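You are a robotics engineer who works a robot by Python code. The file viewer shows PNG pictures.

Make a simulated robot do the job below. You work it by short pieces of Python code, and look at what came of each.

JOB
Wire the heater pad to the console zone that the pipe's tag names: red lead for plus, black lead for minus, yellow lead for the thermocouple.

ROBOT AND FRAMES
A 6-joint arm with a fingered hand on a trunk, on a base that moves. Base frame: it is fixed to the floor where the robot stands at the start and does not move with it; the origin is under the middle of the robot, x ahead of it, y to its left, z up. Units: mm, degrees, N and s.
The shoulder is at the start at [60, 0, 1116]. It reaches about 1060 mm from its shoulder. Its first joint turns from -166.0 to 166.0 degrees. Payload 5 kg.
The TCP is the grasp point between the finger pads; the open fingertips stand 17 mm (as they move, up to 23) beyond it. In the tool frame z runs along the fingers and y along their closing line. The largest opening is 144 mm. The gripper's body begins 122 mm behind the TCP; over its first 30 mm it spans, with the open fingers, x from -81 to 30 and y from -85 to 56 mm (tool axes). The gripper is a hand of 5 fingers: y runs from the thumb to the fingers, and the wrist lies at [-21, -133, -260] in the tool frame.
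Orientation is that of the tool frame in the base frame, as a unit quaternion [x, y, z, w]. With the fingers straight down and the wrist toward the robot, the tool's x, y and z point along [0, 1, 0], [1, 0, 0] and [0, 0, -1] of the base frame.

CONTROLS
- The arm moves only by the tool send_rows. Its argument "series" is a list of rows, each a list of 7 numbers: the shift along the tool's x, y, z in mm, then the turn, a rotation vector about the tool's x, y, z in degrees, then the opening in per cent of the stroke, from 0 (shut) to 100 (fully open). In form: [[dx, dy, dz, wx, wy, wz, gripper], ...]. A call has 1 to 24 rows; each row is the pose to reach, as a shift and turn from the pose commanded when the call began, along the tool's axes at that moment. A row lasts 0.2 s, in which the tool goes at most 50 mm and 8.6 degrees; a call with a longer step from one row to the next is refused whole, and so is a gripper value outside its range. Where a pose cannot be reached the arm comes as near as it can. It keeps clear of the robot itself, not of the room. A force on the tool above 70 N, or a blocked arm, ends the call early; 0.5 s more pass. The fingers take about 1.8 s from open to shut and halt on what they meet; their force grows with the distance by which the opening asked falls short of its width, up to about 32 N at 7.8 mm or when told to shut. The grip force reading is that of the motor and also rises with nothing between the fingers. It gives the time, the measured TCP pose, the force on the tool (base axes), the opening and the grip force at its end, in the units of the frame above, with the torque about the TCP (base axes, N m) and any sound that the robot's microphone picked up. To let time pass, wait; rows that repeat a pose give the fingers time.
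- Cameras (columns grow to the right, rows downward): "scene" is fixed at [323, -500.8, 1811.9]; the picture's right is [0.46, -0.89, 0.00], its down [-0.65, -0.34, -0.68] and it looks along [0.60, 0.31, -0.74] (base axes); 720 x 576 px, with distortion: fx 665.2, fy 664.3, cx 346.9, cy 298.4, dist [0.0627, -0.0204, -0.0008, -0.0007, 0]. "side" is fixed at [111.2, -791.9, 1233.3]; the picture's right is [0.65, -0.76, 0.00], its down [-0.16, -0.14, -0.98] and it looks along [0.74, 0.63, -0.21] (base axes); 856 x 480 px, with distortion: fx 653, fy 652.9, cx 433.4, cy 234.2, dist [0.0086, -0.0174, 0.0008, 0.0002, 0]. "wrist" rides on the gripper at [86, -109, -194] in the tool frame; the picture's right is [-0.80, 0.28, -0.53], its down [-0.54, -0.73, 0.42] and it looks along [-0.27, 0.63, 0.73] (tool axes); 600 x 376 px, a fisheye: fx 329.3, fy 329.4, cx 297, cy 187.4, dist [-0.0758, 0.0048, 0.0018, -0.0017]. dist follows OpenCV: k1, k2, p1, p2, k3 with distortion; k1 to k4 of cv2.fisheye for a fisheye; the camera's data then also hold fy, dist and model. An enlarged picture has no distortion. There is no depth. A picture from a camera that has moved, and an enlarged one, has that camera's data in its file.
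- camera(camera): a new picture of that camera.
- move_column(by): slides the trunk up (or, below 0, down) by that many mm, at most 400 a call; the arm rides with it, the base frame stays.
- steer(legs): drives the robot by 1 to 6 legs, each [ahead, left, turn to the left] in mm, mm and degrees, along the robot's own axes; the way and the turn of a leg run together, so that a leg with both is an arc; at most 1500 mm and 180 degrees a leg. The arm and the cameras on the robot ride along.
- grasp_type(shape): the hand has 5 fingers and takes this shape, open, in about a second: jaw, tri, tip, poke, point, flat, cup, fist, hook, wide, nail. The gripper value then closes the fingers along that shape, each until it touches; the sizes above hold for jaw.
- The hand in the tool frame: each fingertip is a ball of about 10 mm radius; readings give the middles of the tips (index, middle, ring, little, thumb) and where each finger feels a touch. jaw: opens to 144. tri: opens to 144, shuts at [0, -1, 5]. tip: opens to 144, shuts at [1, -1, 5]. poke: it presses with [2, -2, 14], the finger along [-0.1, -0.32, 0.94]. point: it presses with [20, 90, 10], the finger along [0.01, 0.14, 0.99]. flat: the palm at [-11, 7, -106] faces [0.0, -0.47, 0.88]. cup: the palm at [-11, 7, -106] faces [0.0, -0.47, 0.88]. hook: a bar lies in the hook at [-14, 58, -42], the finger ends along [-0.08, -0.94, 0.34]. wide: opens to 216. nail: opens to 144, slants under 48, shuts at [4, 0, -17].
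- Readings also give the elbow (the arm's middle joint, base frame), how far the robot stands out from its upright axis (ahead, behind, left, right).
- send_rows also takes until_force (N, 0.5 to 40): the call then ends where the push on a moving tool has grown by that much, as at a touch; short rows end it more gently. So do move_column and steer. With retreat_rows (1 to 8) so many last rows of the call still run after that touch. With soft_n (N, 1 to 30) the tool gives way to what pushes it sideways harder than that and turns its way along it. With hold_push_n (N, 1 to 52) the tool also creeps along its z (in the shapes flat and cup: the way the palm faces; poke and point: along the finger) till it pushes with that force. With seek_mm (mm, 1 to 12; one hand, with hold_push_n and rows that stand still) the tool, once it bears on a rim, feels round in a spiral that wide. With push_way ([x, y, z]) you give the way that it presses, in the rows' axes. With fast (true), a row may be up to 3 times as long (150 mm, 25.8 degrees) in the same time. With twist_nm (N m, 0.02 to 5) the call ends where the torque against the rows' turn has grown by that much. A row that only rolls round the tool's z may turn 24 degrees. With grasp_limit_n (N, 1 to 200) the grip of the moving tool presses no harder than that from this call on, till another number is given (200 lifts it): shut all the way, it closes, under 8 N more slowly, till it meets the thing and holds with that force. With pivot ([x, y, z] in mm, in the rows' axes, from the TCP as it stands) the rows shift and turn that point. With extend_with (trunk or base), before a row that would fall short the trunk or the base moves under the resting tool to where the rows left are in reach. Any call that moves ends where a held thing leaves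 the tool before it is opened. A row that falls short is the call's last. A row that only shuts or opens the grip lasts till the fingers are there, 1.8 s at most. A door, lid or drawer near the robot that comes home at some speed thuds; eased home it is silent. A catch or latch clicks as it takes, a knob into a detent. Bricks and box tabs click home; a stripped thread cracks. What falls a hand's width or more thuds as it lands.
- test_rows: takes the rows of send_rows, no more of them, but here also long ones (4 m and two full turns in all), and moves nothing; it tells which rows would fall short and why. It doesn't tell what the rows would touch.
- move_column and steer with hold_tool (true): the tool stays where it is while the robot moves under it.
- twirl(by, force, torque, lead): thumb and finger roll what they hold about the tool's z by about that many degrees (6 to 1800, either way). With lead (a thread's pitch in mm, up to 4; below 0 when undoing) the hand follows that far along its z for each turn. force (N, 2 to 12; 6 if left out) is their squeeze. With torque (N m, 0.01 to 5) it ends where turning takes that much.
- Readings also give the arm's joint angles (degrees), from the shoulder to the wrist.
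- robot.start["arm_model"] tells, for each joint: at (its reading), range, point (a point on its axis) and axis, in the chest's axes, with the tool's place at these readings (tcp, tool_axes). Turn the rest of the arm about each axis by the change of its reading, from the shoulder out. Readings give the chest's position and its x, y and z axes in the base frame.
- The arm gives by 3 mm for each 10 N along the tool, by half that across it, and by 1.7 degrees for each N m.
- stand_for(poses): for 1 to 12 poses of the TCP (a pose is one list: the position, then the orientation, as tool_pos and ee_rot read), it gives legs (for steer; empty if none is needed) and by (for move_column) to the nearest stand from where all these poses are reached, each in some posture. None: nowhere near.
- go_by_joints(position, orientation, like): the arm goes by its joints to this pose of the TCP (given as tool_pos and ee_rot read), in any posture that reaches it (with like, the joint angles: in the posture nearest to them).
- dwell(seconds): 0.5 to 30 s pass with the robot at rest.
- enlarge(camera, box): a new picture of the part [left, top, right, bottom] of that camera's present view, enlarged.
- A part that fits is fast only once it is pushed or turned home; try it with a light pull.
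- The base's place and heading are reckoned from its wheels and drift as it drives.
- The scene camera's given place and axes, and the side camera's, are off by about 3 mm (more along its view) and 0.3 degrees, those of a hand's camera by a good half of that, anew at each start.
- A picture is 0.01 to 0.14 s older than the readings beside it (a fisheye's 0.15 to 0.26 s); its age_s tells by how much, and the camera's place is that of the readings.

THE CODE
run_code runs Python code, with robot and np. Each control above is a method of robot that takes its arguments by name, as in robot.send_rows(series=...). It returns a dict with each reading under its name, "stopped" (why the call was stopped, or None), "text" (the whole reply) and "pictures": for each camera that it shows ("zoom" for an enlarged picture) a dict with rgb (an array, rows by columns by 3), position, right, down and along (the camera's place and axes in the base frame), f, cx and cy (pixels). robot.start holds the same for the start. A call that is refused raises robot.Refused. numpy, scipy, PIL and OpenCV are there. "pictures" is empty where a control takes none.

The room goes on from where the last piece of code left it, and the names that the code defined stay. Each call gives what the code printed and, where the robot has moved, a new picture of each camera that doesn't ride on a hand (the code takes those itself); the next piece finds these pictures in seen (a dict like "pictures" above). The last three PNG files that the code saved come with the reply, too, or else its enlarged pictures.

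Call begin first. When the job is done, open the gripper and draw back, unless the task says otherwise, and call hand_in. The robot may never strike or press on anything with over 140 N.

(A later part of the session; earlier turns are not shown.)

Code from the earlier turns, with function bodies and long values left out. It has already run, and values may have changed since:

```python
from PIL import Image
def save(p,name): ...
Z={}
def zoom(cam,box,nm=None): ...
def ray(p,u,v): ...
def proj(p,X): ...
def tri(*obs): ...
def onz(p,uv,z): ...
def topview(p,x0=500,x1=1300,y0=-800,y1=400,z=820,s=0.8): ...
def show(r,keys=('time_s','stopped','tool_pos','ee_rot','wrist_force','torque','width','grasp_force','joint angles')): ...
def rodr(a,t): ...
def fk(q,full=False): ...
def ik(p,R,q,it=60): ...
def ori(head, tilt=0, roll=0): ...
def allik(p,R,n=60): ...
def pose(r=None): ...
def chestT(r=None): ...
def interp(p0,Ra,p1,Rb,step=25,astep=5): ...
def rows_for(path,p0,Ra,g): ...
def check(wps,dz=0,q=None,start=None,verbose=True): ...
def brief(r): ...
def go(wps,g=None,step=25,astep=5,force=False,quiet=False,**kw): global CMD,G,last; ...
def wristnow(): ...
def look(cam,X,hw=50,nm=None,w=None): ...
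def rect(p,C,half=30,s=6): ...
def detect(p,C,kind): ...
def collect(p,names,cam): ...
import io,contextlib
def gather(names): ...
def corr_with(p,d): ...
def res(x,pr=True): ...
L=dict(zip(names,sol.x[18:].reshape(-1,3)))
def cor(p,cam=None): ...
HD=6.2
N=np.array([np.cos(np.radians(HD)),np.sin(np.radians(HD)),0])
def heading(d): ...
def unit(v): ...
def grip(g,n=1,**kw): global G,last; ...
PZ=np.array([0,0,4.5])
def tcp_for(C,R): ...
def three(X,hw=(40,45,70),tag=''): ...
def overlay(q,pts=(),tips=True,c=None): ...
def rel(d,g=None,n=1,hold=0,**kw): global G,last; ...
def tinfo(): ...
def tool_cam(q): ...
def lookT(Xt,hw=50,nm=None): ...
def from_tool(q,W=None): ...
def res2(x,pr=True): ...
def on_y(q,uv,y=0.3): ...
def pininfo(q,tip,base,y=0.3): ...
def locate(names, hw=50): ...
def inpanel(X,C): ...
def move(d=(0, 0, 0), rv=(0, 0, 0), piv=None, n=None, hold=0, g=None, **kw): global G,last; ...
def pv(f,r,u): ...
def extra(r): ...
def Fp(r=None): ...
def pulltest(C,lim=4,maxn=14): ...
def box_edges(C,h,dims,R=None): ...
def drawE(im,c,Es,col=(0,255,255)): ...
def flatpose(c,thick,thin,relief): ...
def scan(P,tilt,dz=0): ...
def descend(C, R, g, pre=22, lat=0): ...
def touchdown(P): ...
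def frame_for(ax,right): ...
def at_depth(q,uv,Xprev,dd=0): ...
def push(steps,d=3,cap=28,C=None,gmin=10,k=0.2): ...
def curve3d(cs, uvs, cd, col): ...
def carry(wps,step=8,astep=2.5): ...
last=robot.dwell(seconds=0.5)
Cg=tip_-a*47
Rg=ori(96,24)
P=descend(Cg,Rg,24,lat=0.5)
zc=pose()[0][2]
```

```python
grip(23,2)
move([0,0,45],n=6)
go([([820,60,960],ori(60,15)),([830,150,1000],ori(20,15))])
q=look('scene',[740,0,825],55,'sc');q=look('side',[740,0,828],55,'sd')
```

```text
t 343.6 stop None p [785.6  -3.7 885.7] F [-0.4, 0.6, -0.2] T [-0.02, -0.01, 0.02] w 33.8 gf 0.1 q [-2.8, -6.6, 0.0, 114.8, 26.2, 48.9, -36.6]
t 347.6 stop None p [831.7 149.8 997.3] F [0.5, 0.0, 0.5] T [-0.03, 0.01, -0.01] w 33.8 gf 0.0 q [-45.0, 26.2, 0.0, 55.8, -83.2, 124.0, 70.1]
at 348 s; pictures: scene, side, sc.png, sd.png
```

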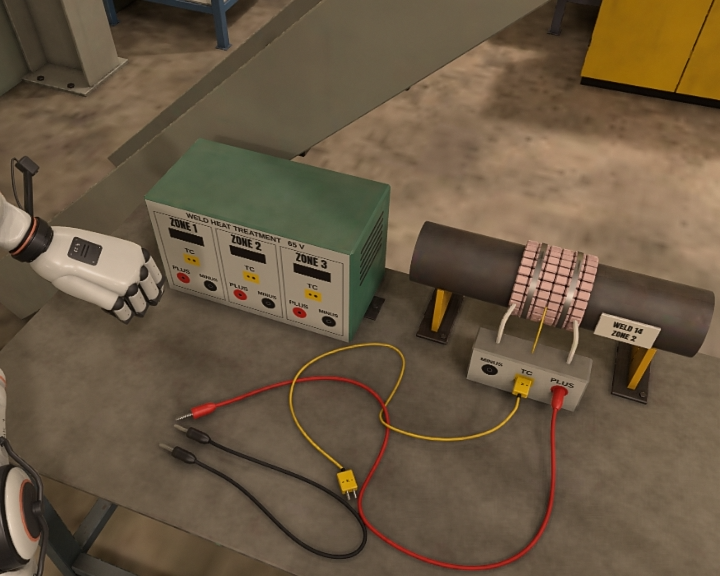

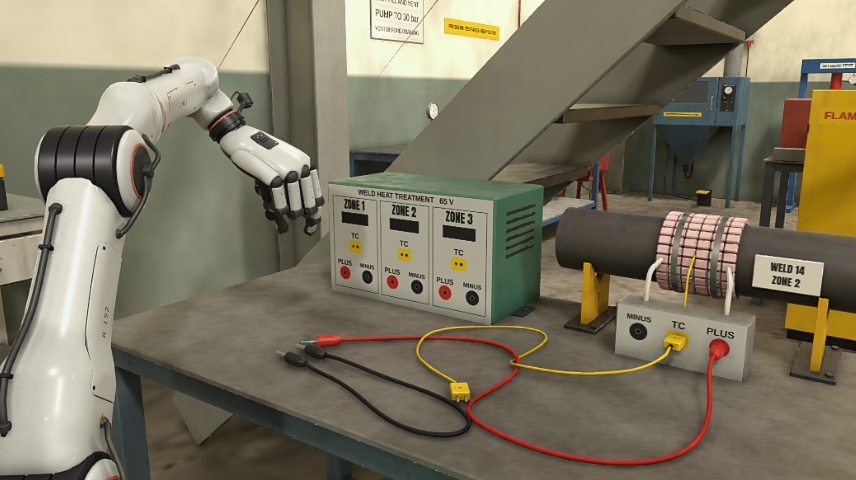

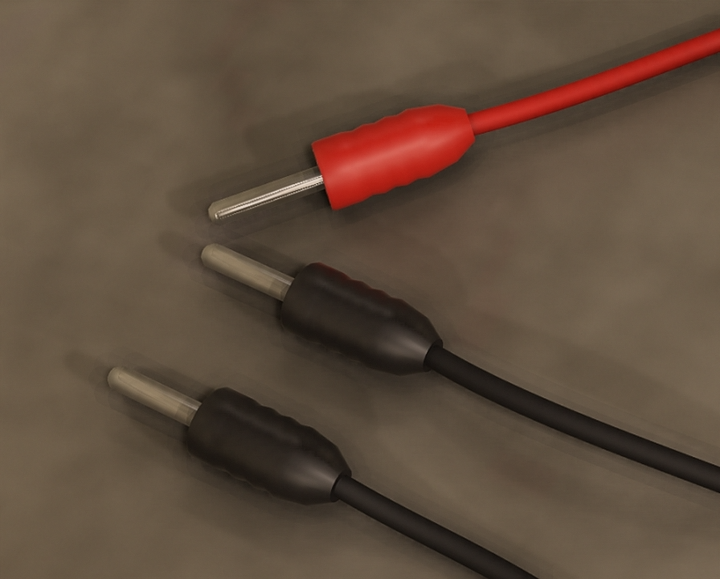

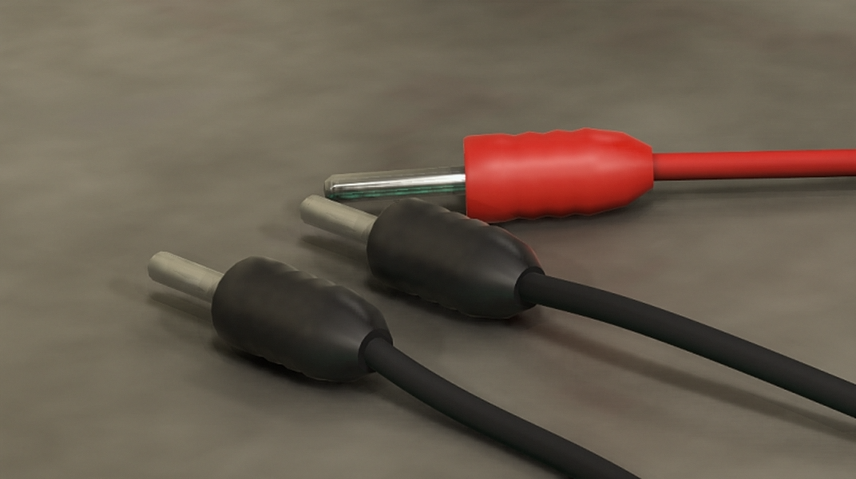

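```python
cs,cd=cor(Z['sc']),cor(Z['sd'])
def round_pose(t1,t2,r1,r2):
    t,e=tri((cs,t1),(cd,t2));r,e2=tri((cs,r1),(cd,r2));a=unit((t-r)*[1,1,0]);print(t,e,r,e2,heading(a),np.linalg.norm(t-r));return t,r,a
tip_,rear_,a=round_pose((215,212),(331,189),(471,125),(654,167))
k2t,k2r,k2a=round_pose((208,254),(308,209),(433,357),(529,286))
k1t,k1r,k1a=round_pose((114,377),(155,266),(342,488),(375,349))
Rg=ori(heading(a),26);Cg=tip_-a*46
check([([820,60,960],ori(60,15)),(Cg+[0,0,90],Rg),(Cg,Rg),(k2t-k2a*42+[0,0,25],Rg)])
go([([820,60,960],ori(60,15)),(Cg+[0,0,90],Rg)],g=20)
P=descend(Cg,Rg,20,lat=1.5)
touchdown(P)
q=lookT([15,0,15],65,'wa');q=look('side',[760,-5,835],55,'sd')
```

```text
[744.14  39.47 826.92] [0.32 0.32] [797.25  -4.05 827.18] [0.17 0.17] 140.662369427495 68.66799965606113
[732.9   32.98 827.47] [0.28 0.28] [734.71 -36.4  828.33] [0.29 0.29] 91.49527047132966 69.40894742658523
[692.83  31.85 827.51] [0.35 0.35] [693.83 -38.12 828.54] [0.31 0.31] 90.81959322717567 69.9816582232101
   [820.  60. 960.] [-30.63  -1.77   0.    96.8  -48.41  66.98  57.52] smin 69 maxstep 8 True
   [779.72  10.32 916.92] [  0.32  11.29   0.    90.58  18.85  89.97 -79.79] smin 69 maxstep 9 True
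   [779.72  10.32 826.92] [  0.3   14.43   0.    99.36  25.74  79.58 -85.01] smin 69 maxstep 2 True
   [733.99  -9.01 852.47] [  2.7    6.25   0.   105.95  23.67  82.98 -86.57] smin 69 maxstep 3 True
t 353.6 stop None p [781.6  11.3 917.2] F [0.3, -0.5, 0.3] T [-0.01, 0.0, -0.02] w 27.8 gf 0.0 q [0.2, 11.2, 0.0, 90.6, 18.9, 89.8, -79.4]
t 354.3 stop None p [781.2   8.8 894.7] F [0.0, -0.9, 0.3] T [-0.01, -0.01, 0.02] w 27.8 gf 0.1 q [0.5, 11.8, 0.0, 93.0, 20.5, 87.5, -80.9]
t 357.7 stop None p [782.2  11.2 840.2] F [-0.1, -0.3, -0.4] T [-0.01, -0.01, -0.02] w 27.8 gf 0.0 q [0.1, 13.5, 0.0, 98.3, 24.7, 80.5, -83.8]
t 359.3 stop stopped in row 5: the force on the tool changed by as much as was asked; the commanded pose now lies on the row's line, as far along as the tool got p [781.8  10.6 838.1] F [-0.6, 0.0, 1.1] T [0.0, 0.03, 0.0] w 27.8 gf 0.1 q [0.1, 13.6, 0.0, 98.5, 24.9, 80.2, -83.9]
z 838.1 expected 834.3445732083462
tips [0.8, 24.0, 6.1] [-0.5, -26.7, 3.4] touch [None, None, None, None, [-7.4, -27.8, 17.6]]
at 359 s; pictures: scene, side, wa.png, sd.png
```

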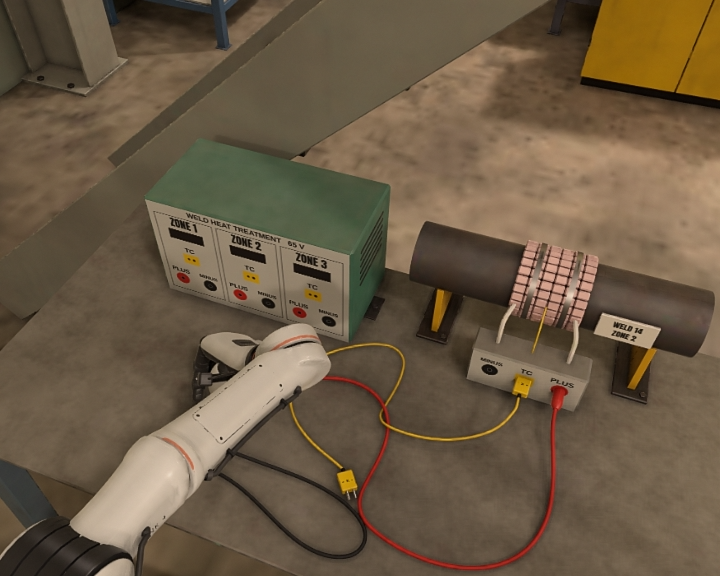

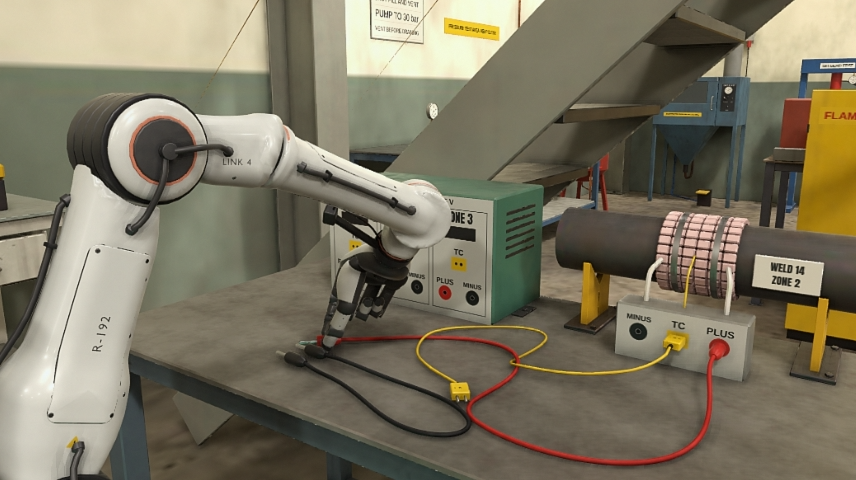

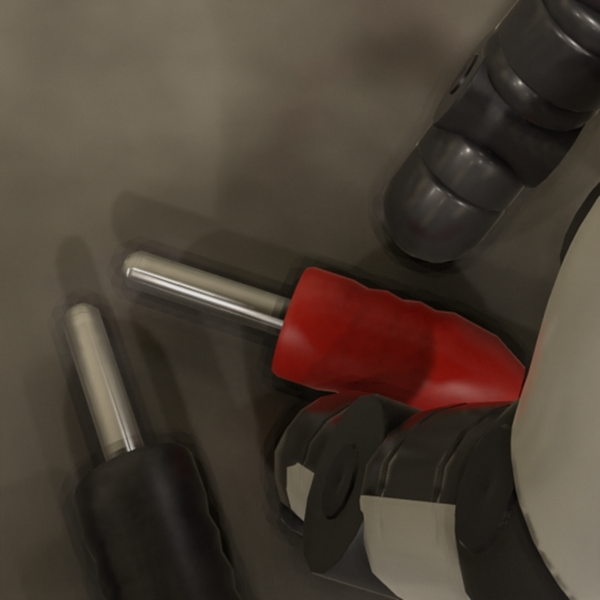

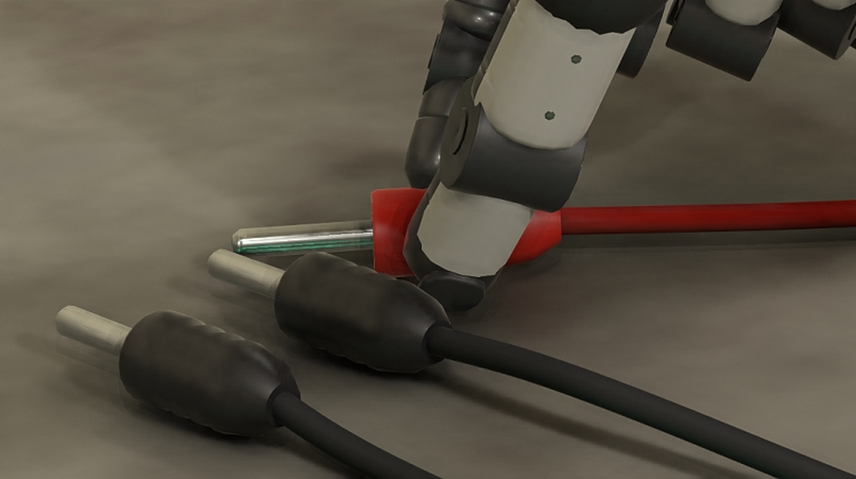

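```python
move([0,0,-1.5],n=1)
grip(0,4,grasp_limit_n=7);brief(last);tinfo()
Ped=k2t-k2a*42
move([0,0,26],n=4)
d=Ped-(Cg+Rg[:,1]*1.0);d[2]=0
move(d,n=6);tinfo()
if not last['stopped']:
    move([0,0,-9],n=9,until_force=2.5);tinfo()
q=lookT([15,0,15],65,'wa');q=look('side',[735,-5,840],50,'sd')
```

```text
t 359.6 stop None p [781.8  10.5 838. ] F [0.0, -0.2, 4.7] T [-0.09, 0.06, 0.04] w 27.9 gf 0.0 q [0.1, 13.7, 0.0, 98.5, 24.9, 80.1, -83.9]
t 361.7 stop None p [781.8  10.5 837.6] F [-0.42, -0.79, 3.7] T [0.01, 0.0, 0.0] w 10.9 gf 7.1 q [0.1, 13.7, 0.0, 98.6, 25.0, 80.1, -84.0]
tips [1.0, 14.6, 6.0] [0.8, -18.8, 3.4] touch [[0.1, 7.7, 7.0], None, None, None, [-1.3, -11.5, 9.7]]
t 363.0 stop None p [783.   11.4 862.1] F [-0.5, -1.2, -0.1] T [-0.01, 0.04, 0.06] w 10.6 gf 3.6 q [0.1, 12.7, 0.0, 96.3, 23.1, 82.8, -82.4]
t 364.7 stop None p [734.  -10.6 863.3] F [0.9, 0.1, -0.5] T [0.02, 0.0, 0.02] w 10.5 gf 3.5 q [2.7, 5.3, 0.0, 105.4, 23.0, 83.6, -85.9]
tips [1.5, 15.6, 6.0] [0.7, -18.8, 5.1] touch [[0.2, 9.2, 8.0], None, None, None, [-0.5, -10.2, 7.8]]
t 366.9 stop stopped in row 9: the force on the tool changed by as much as was asked; the commanded pose now lies on the row's line, as far along as the tool got p [736.3  -9.1 855.6] F [0.3, -0.3, 0.4] T [0.03, 0.0, 0.03] w 10.9 gf 3.8 q [2.6, 5.6, 0.0, 105.9, 23.4, 82.9, -86.2]
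tips [1.5, 15.6, 6.0] [0.8, -17.3, 4.0] touch [[0.2, 9.5, 8.0], None, None, None, [0.1, -9.8, 8.0]]
at 367 s; pictures: scene, side, wa.png, sd.png
```

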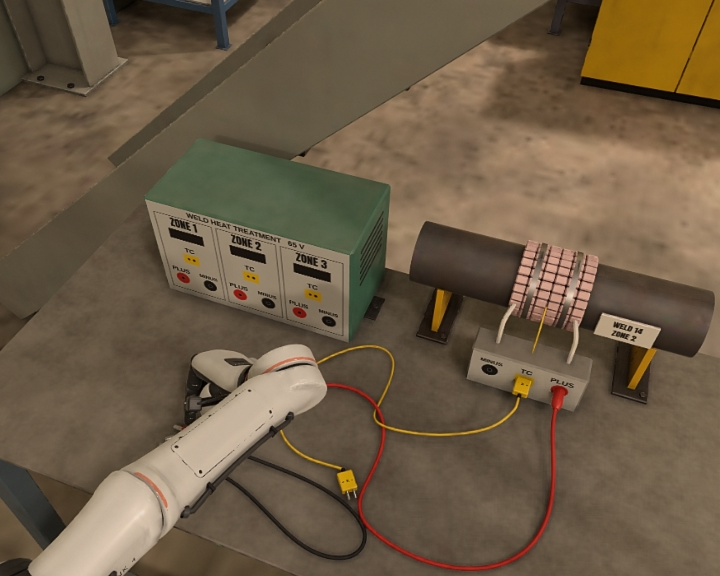

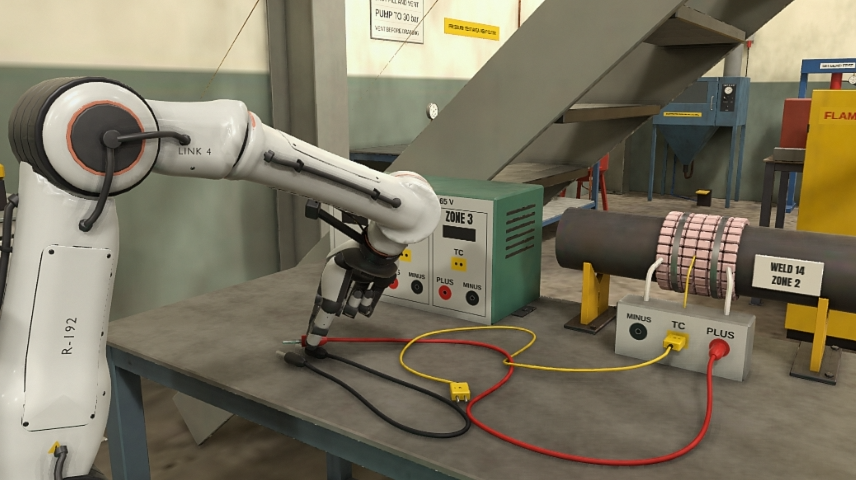

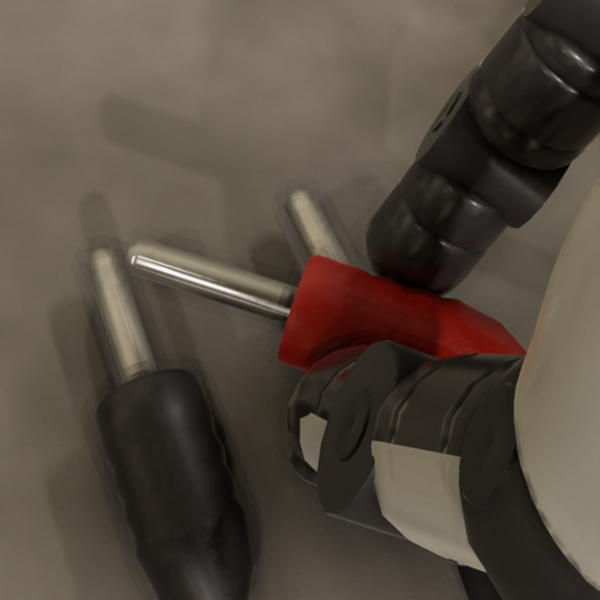

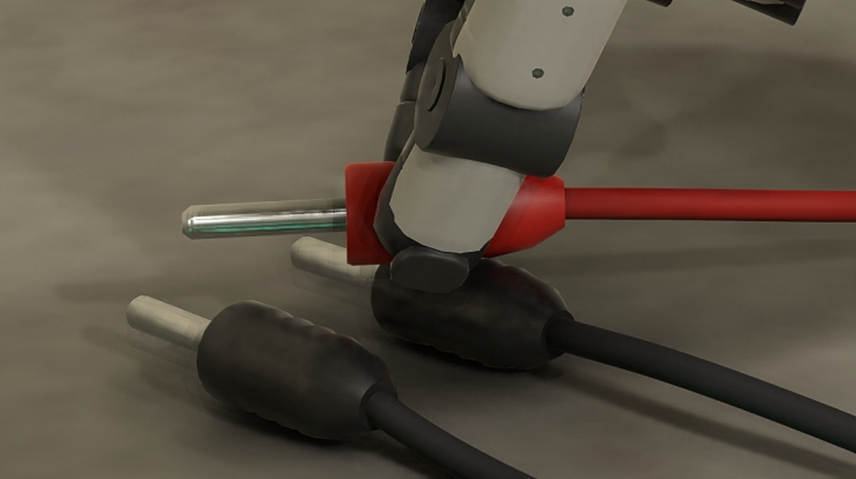

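```python
def seat(maxn=10,cap=14,lim=3):
    z0=pose()[0][2]
    for k in range(maxn):
        with contextlib.redirect_stdout(io.StringIO()): move([0,0,-1.5],n=2,hold=2,grasp_limit_n=lim)
        ft=np.array(last['fingertips']);tc=last.get('touch') or [None]*5
        off=[None if tc[i] is None else round(float((pose()[1]@(ft[i]-tc[i]))[2]),1) for i in(0,4)]
        print('dz %.1f'%(pose()[0][2]-z0),'F',last.get('mean force'),'gf',last['grasp_force'],'sep %.1f'%(ft[0,1]-ft[4,1]),'centre above contact',off,last['stopped'])
        if last['stopped'] or last['mean force'][2]>cap: break
        if None not in off and np.mean(off)<0.3: break
seat(7)
tinfo()
q=lookT([15,0,15],65,'wa');q=look('side',[735,-5,840],50,'sd')
```

```text
dz 1.0 F [-0.49, 0.16, 1.62] gf 2.8 sep 35.0 centre above contact [1.7, 4.4] None
dz 0.6 F [0.3, 0.23, 3.98] gf 3.4 sep 35.0 centre above contact [2.4, 4.0] None
dz 0.7 F [0.17, 0.06, 5.88] gf 3.7 sep 35.0 centre above contact [1.3, 2.0] None
dz 0.2 F [-0.28, -0.61, 7.39] gf 3.1 sep 35.0 centre above contact [1.3, 2.4] None
dz -4.1 F [0.14, -0.12, 2.29] gf 2.9 sep 31.1 centre above contact [0.1, -1.5] None
tips [1.5, 14.1, 5.9] [0.8, -17.0, 5.9] touch [[0.6, 9.1, 5.6], None, None, None, [2.0, -9.5, 4.8]]
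at 372 s; pictures: scene, side, wa.png, sd.png
```

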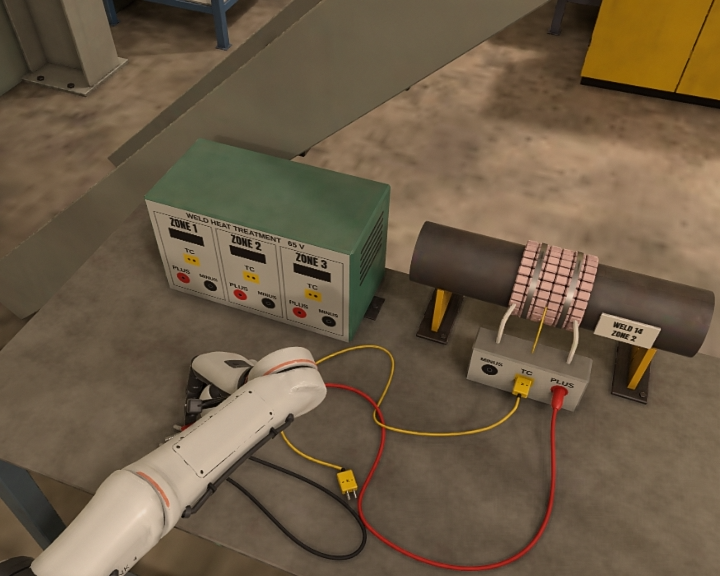

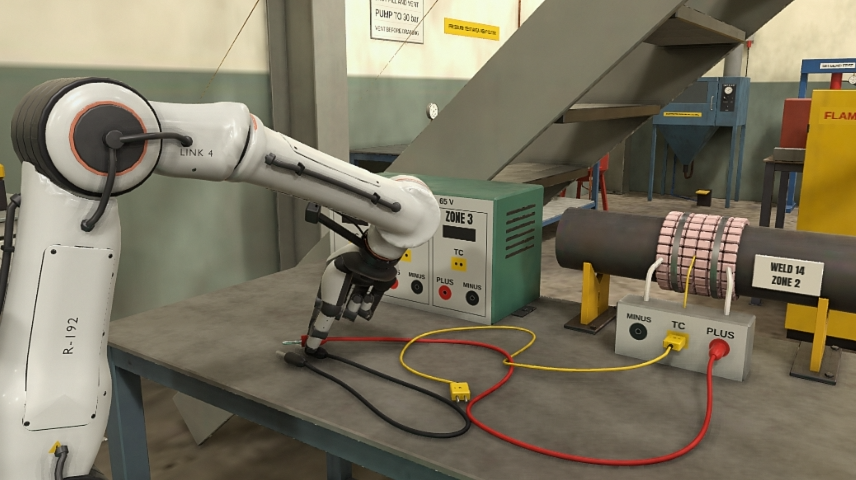

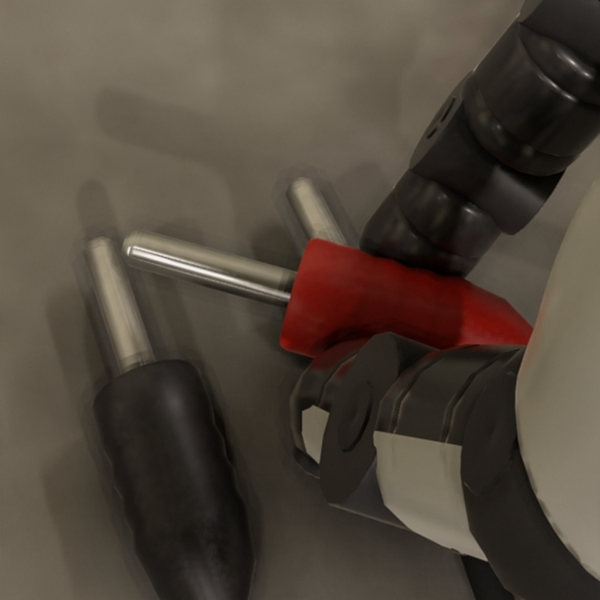

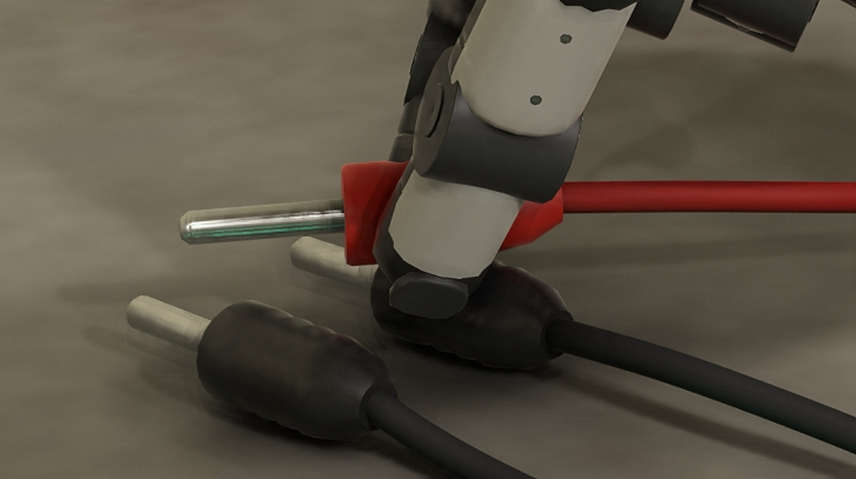

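```python
grip(0,5,grasp_limit_n=200);brief(last);tinfo()
move([0,0,20],n=4,hold=1);tinfo()
grip(0,3,grasp_limit_n=200);brief(last)
if last['grasp_force']>20:
    ok=carry([([745,70,872],ori(115,26)),([770,135,872],ori(80,26)),([830,125,872],ori(40,26))],step=12,astep=3)
q=lookT([15,0,15],50,'wa')
```

```text
t 372.8 stop None p [734.7  -9.4 851.3] F [0.03, 0.07, 1.43] T [0.02, 0.02, 0.05] w 8.5 gf 14.7 q [2.5, 5.9, 0.0, 106.4, 24.0, 82.1, -86.5]
tips [1.9, 12.3, 5.9] [0.8, -16.4, 3.5] touch [[0.9, 8.4, 4.6], None, None, None, [2.3, -9.5, 4.5]]
t 374.2 stop None p [734.3  -9.3 870.7] F [-0.2, 1.1, -1.0] T [0.04, 0.01, 0.0] w 8.5 gf 14.1 q [2.5, 5.0, 0.0, 104.6, 22.4, 84.4, -85.2]
tips [1.9, 12.3, 5.9] [1.2, -14.8, 3.8] touch [[0.2, 9.3, 4.5], None, None, None, [2.2, -8.7, 3.2]]
t 374.9 stop None p [734.3  -9.3 870.7] F [0.23, -0.17, -0.29] T [-0.01, 0.01, 0.0] w 8.5 gf 13.9 q [2.5, 5.0, 0.0, 104.6, 22.4, 84.4, -85.2]
at 375 s; pictures: scene, side, wa.png
```

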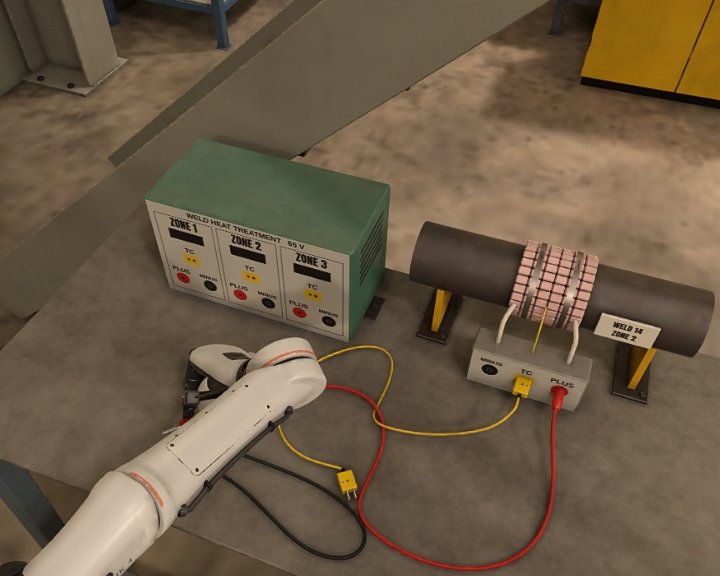

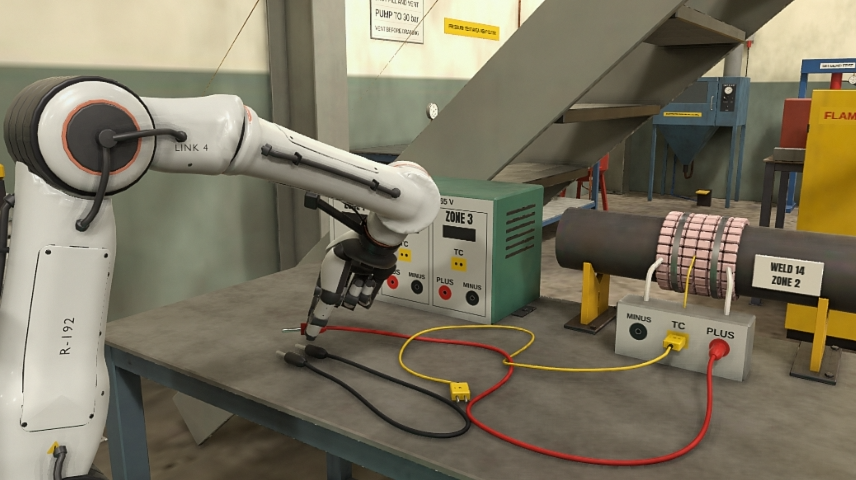

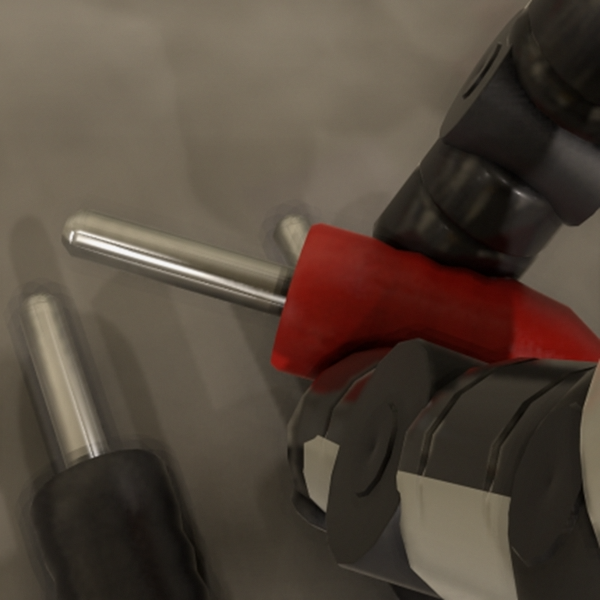

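```python
Ri=ori(HD,26)
ok=carry([([745,60,868],ori(115,26)),([765,120,868],ori(80,26)),([820,115,868],ori(40,26)),([880,85,868],ori(15,26)),(L['cP']-N*82+[0,0,4],Ri)],step=12,astep=3)
last=robot.dwell(seconds=0.5)
q=lookT([15,0,15],50,'wa');q=look('side',pose()[0]+N*15,40,'sd');q=look('scene',pose()[0]+N*25,36,'sc')
```

```text
t 377.2 stop None p [745.3  61.3 868.6] F [0.2, -0.1, -0.3] T [-0.06, 0.03, -0.02] w 6.8 gf 14.1 q [-8.2, -5.1, 0.0, 116.2, 31.8, 53.5, -49.0]
tips [0.4, 13.9, 5.8] [2.4, -16.3, 4.5] touch [[1.1, 8.7, 6.0], None, None, None, [1.8, -9.4, 4.2]]
t 380.1 stop None p [764.4 119.2 867.8] F [0.0, 0.5, -1.4] T [-0.01, -0.01, 0.0] w 8.0 gf 14.4 q [-29.6, -9.5, 0.0, 120.6, -22.5, 30.1, 51.3]
tips [0.4, 13.9, 5.8] [2.4, -16.3, 4.5] touch [[1.4, 9.4, 5.2], None, None, None, [2.6, -9.1, 5.3]]
t 384.1 stop None p [820.3 112.9 867. ] F [-0.3, -0.4, -0.5] T [0.03, -0.01, 0.03] w 8.1 gf 14.6 q [-40.9, 4.2, 0.0, 106.0, -64.9, 64.6, 105.2]
tips [0.6, 13.4, 4.6] [1.8, -16.6, 4.8] touch [[0.5, 9.6, 5.5], None, None, None, [2.1, -8.5, 5.5]]
t 386.7 stop None p [881.2  85.5 867. ] F [0.6, 0.0, 0.3] T [-0.01, -0.06, 0.04] w 8.1 gf 14.4 q [-39.2, 19.7, 0.0, 86.2, -72.0, 88.6, 110.1]
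tips [1.3, 14.2, 5.3] [1.8, -16.6, 4.8] touch [[1.7, 9.6, 5.1], None, None, None, [2.1, -9.4, 4.7]]
t 388.2 stop None p [929.4  75.7 868.1] F [-0.5, -0.2, 0.3] T [-0.01, 0.02, -0.02] w 8.1 gf 14.6 q [-36.4, 29.7, 0.0, 71.6, -74.6, 98.0, 107.3]
tips [1.3, 14.2, 5.3] [1.8, -16.6, 4.8] touch [[1.2, 8.3, 5.0], None, None, None, [2.2, -8.7, 5.3]]
at 389 s; pictures: scene, side, wa.png, sd.png, sc.png
```

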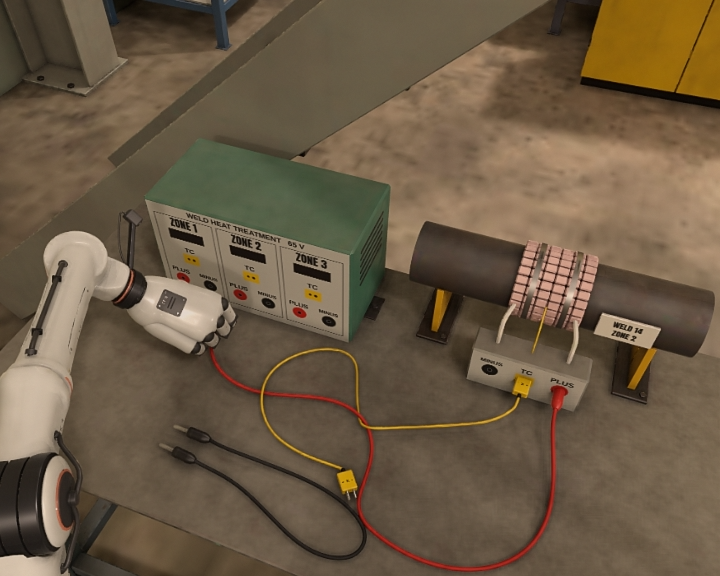

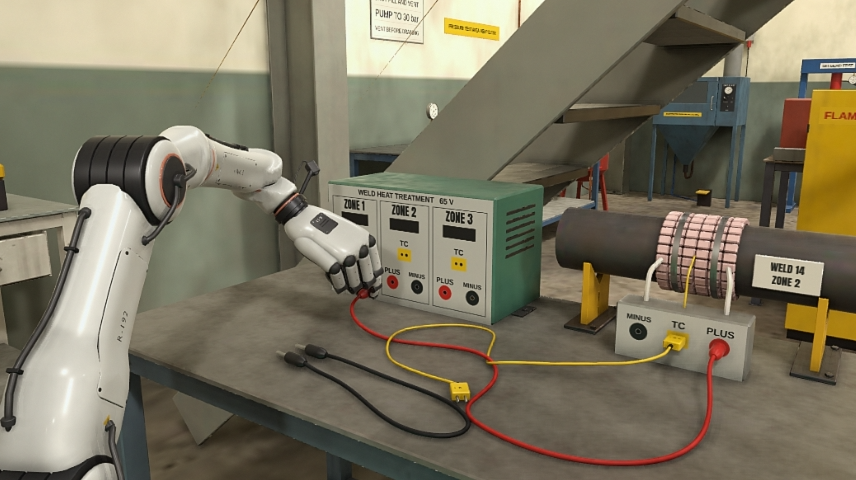

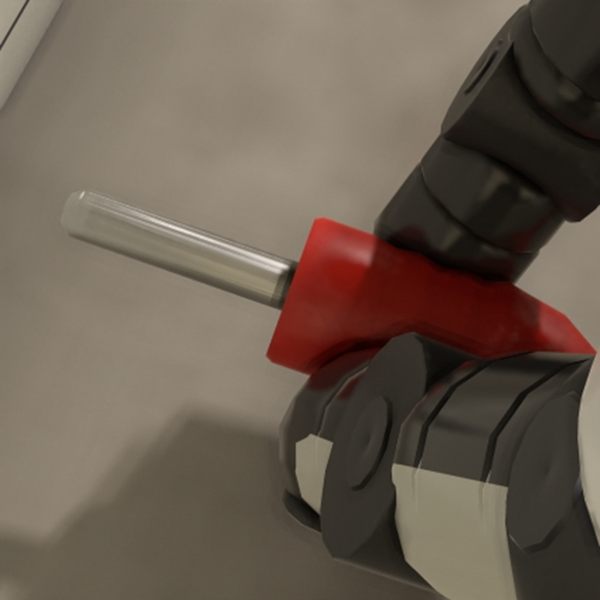

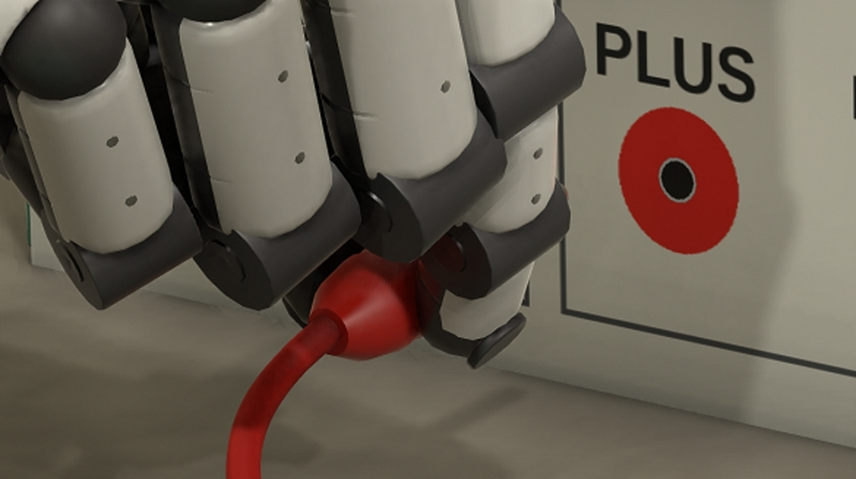

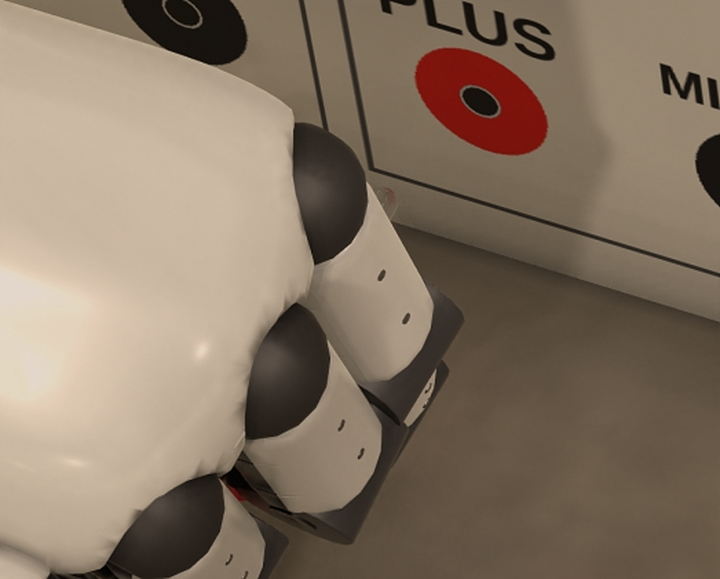

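```python
Cs=L['cP']
pt,Rt=locate(['cP','cM','cT','c1M','c3P'])
qw=dict(Z['wa']);qw['tool']=(pt,Rt);cw=from_tool(qw);cs,cd=cor(Z['sc']),cor(Z['sd'])
def plane_hit(cw,uv1,uv2,c,uv):
    o,d1=ray(cw,*uv1);_,d2=ray(cw,*uv2);n=np.cross(d1,d2);o2,d=ray(c,*uv);return o2+d*((o-o2)@n)/(d@n)
Xt,e=tri((cw,(78,213)),(cs,(385,202)));print('tip',inpanel(Xt,Cs),e,Rt.T@(Xt-pt))
Xr=plane_hit(cw,(64,208),(286,284),cd,(328,333));print('rear',inpanel(Xr,Cs),Rt.T@(Xr-pt),np.linalg.norm(Xt-Xr))
for y in(0,-1,-2,-3): pininfo(Z['wa'],(64,208),(286,284),y)
Image.fromarray(overlay(Z['sd'],[Xt,Xr])).save('o1.png')
```

```text
locate dp [ 0.38 -0.57 -0.12] [('cP', np.float64(0.01)), ('cM', np.float64(0.06)), ('cT', np.float64(0.11)), ('c1M', np.float64(0.16)), ('c3P', np.float64(0.09))]
tip [-32.38  -2.84   3.07] [0.02 0.02] [44.07 -2.28 23.99]
rear [-100.21   -0.17   -3.61] [-19.73   0.52   0.02] 68.2129873453685
tip [45.02  0.   29.18] base [17.58  0.   16.35] len 30.3 pitch in tool 25.1 axis z at x=0: 8.1
tip [45.37 -1.   27.23] base [18.17 -1.   14.52] len 30.0 pitch in tool 25.1 axis z at x=0: 6.0
tip [45.72 -2.   25.28] base [18.77 -2.   12.68] len 29.8 pitch in tool 25.1 axis z at x=0: 3.9
tip [46.07 -3.   23.33] base [19.36 -3.   10.85] len 29.5 pitch in tool 25.1 axis z at x=0: 1.8
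at 389 s; pictures: o1.png
```

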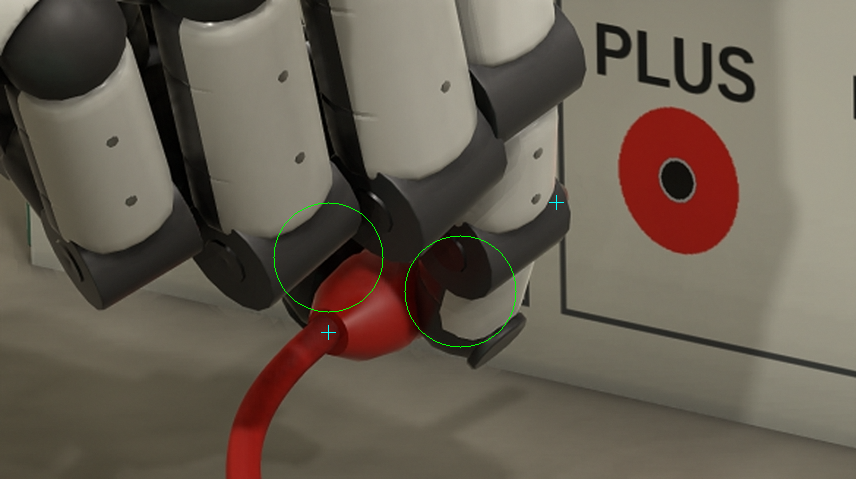

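```python
m_=Rt.T@(Xt-pt);ax=unit(Rt.T@(Xt-Xr))
e=inpanel(Xt,Cs);rv=np.degrees(np.cross(Rt@ax,N));print(e,rv)
move(pv(-11-e[0],-e[1],-e[2]),rv,piv=m_,n=6,hold=2)
pt,Rt=locate(['cP','cM','cT','c1M']);print(inpanel(pt+Rt@m_,Cs),Rt@ax)
q=lookT([36,0,22],42,'wa');q=look('side',Cs-N*30,40,'sd');q=look('scene',Cs-N*15,30,'sc')
```

```text
[-32.38  -2.84   3.07] [-0.61  5.57 -2.24]
t 390.4 stop None p [951.3  75.7 869.2] F [0.07, 0.02, -0.05] T [0.0, -0.02, 0.01] w 8.1 gf 14.6 q [-34.4, 39.4, 0.0, 54.5, -77.1, 110.7, 92.8]
locate dp [ 2.04 -0.02  0.9 ] [('cP', np.float64(0.06)), ('cM', np.float64(0.06)), ('cT', np.float64(0.1)), ('c1M', np.float64(0.03))]
[-9.42  1.22  0.01] [ 0.99  0.11 -0.01]
at 390 s; pictures: scene, side, wa.png, sd.png, sc.png
```

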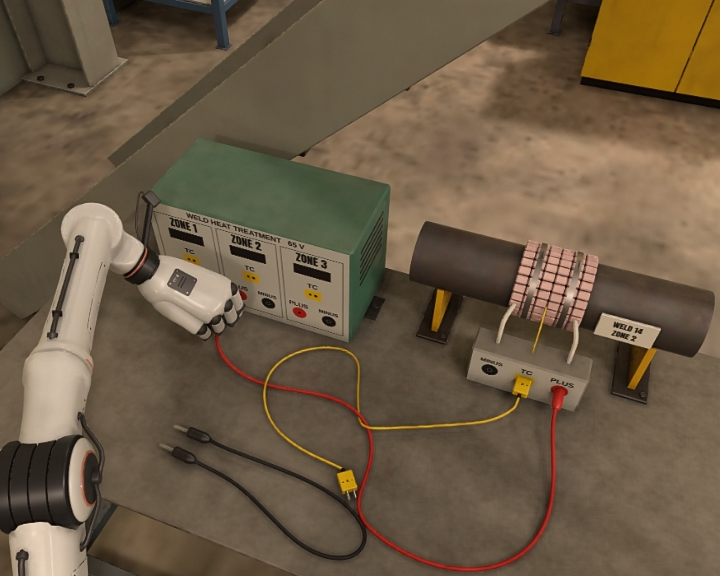

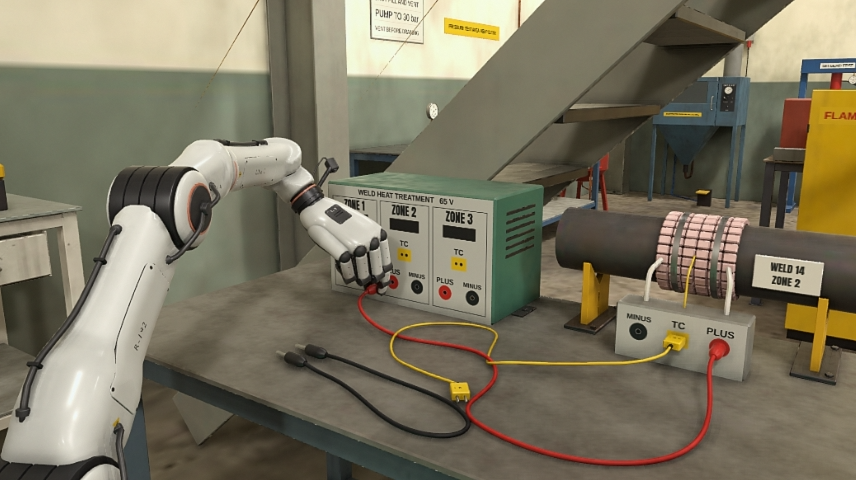

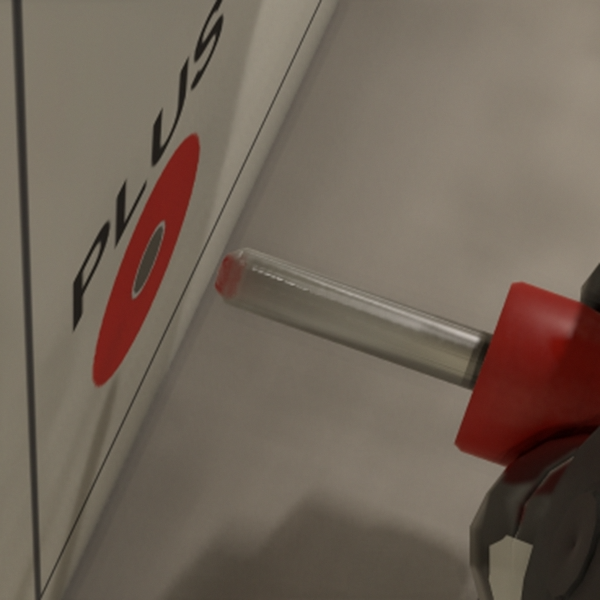

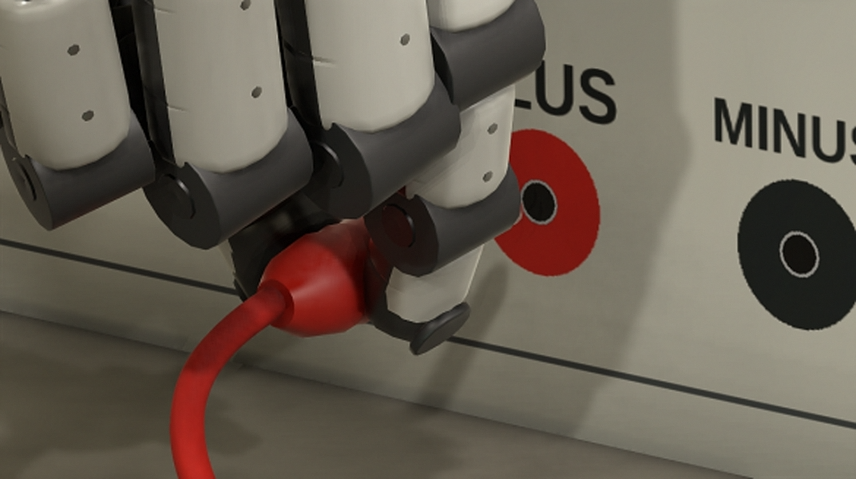

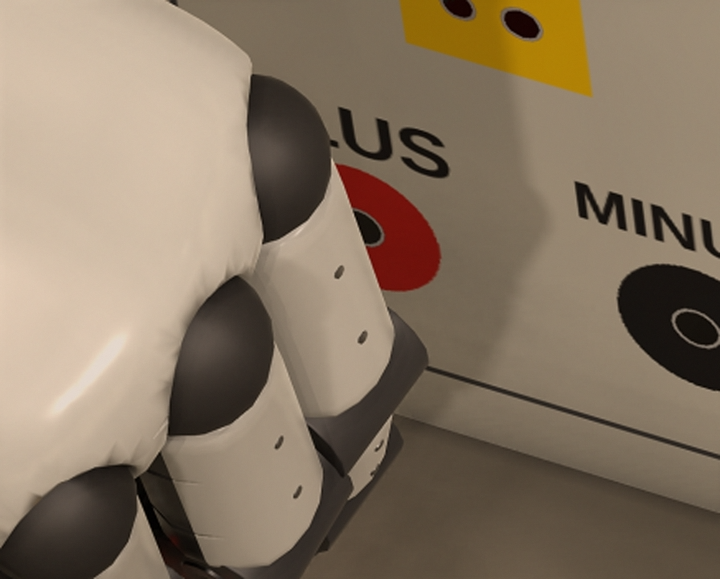

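```python
m_=at_depth(Z['wa'],(233,274),m_);e=inpanel(pt+Rt@m_,Cs);print(e)
move(pv(2,-e[1],-e[2]),n=1,hold=1)
move(pv(17,0,0),n=14,until_force=5)
last=robot.dwell(seconds=0.5);brief(last);tinfo()
q=lookT([30,0,18],42,'wa');q=look('side',Cs-N*30,40,'sd')
Image.fromarray(overlay(q,[Cs-N*s for s in (0,18,40,62)])).save('sd.png')
```

```text
[-9.12  1.43  0.17]
t 391.0 stop None p [953.3  78.9 869. ] F [-0.7, 0.0, 0.6] T [-0.01, 0.02, 0.0] w 8.1 gf 14.4 q [-34.4, 39.9, 0.0, 53.8, -77.3, 111.0, 92.5]
t 394.3 stop None p [969.3  78.9 870.8] F [-1.6, -0.1, -0.9] T [-0.02, 0.01, 0.02] w 8.5 gf 14.0 q [-33.7, 43.7, 0.0, 47.5, -78.4, 113.1, 89.2]
t 394.8 stop None p [969.4  78.9 870.9] F [-1.37, -0.58, -1.0] T [-0.03, -0.02, -0.03] w 7.2 gf 13.8 q [-33.7, 43.7, 0.0, 47.5, -78.4, 113.0, 89.3]
tips [0.2, 14.2, 5.7] [2.3, -15.3, 4.3] touch [[1.1, 10.1, 5.8], None, None, None, [1.9, -7.5, 4.8]]
at 395 s; pictures: scene, side, wa.png, sd.png
```

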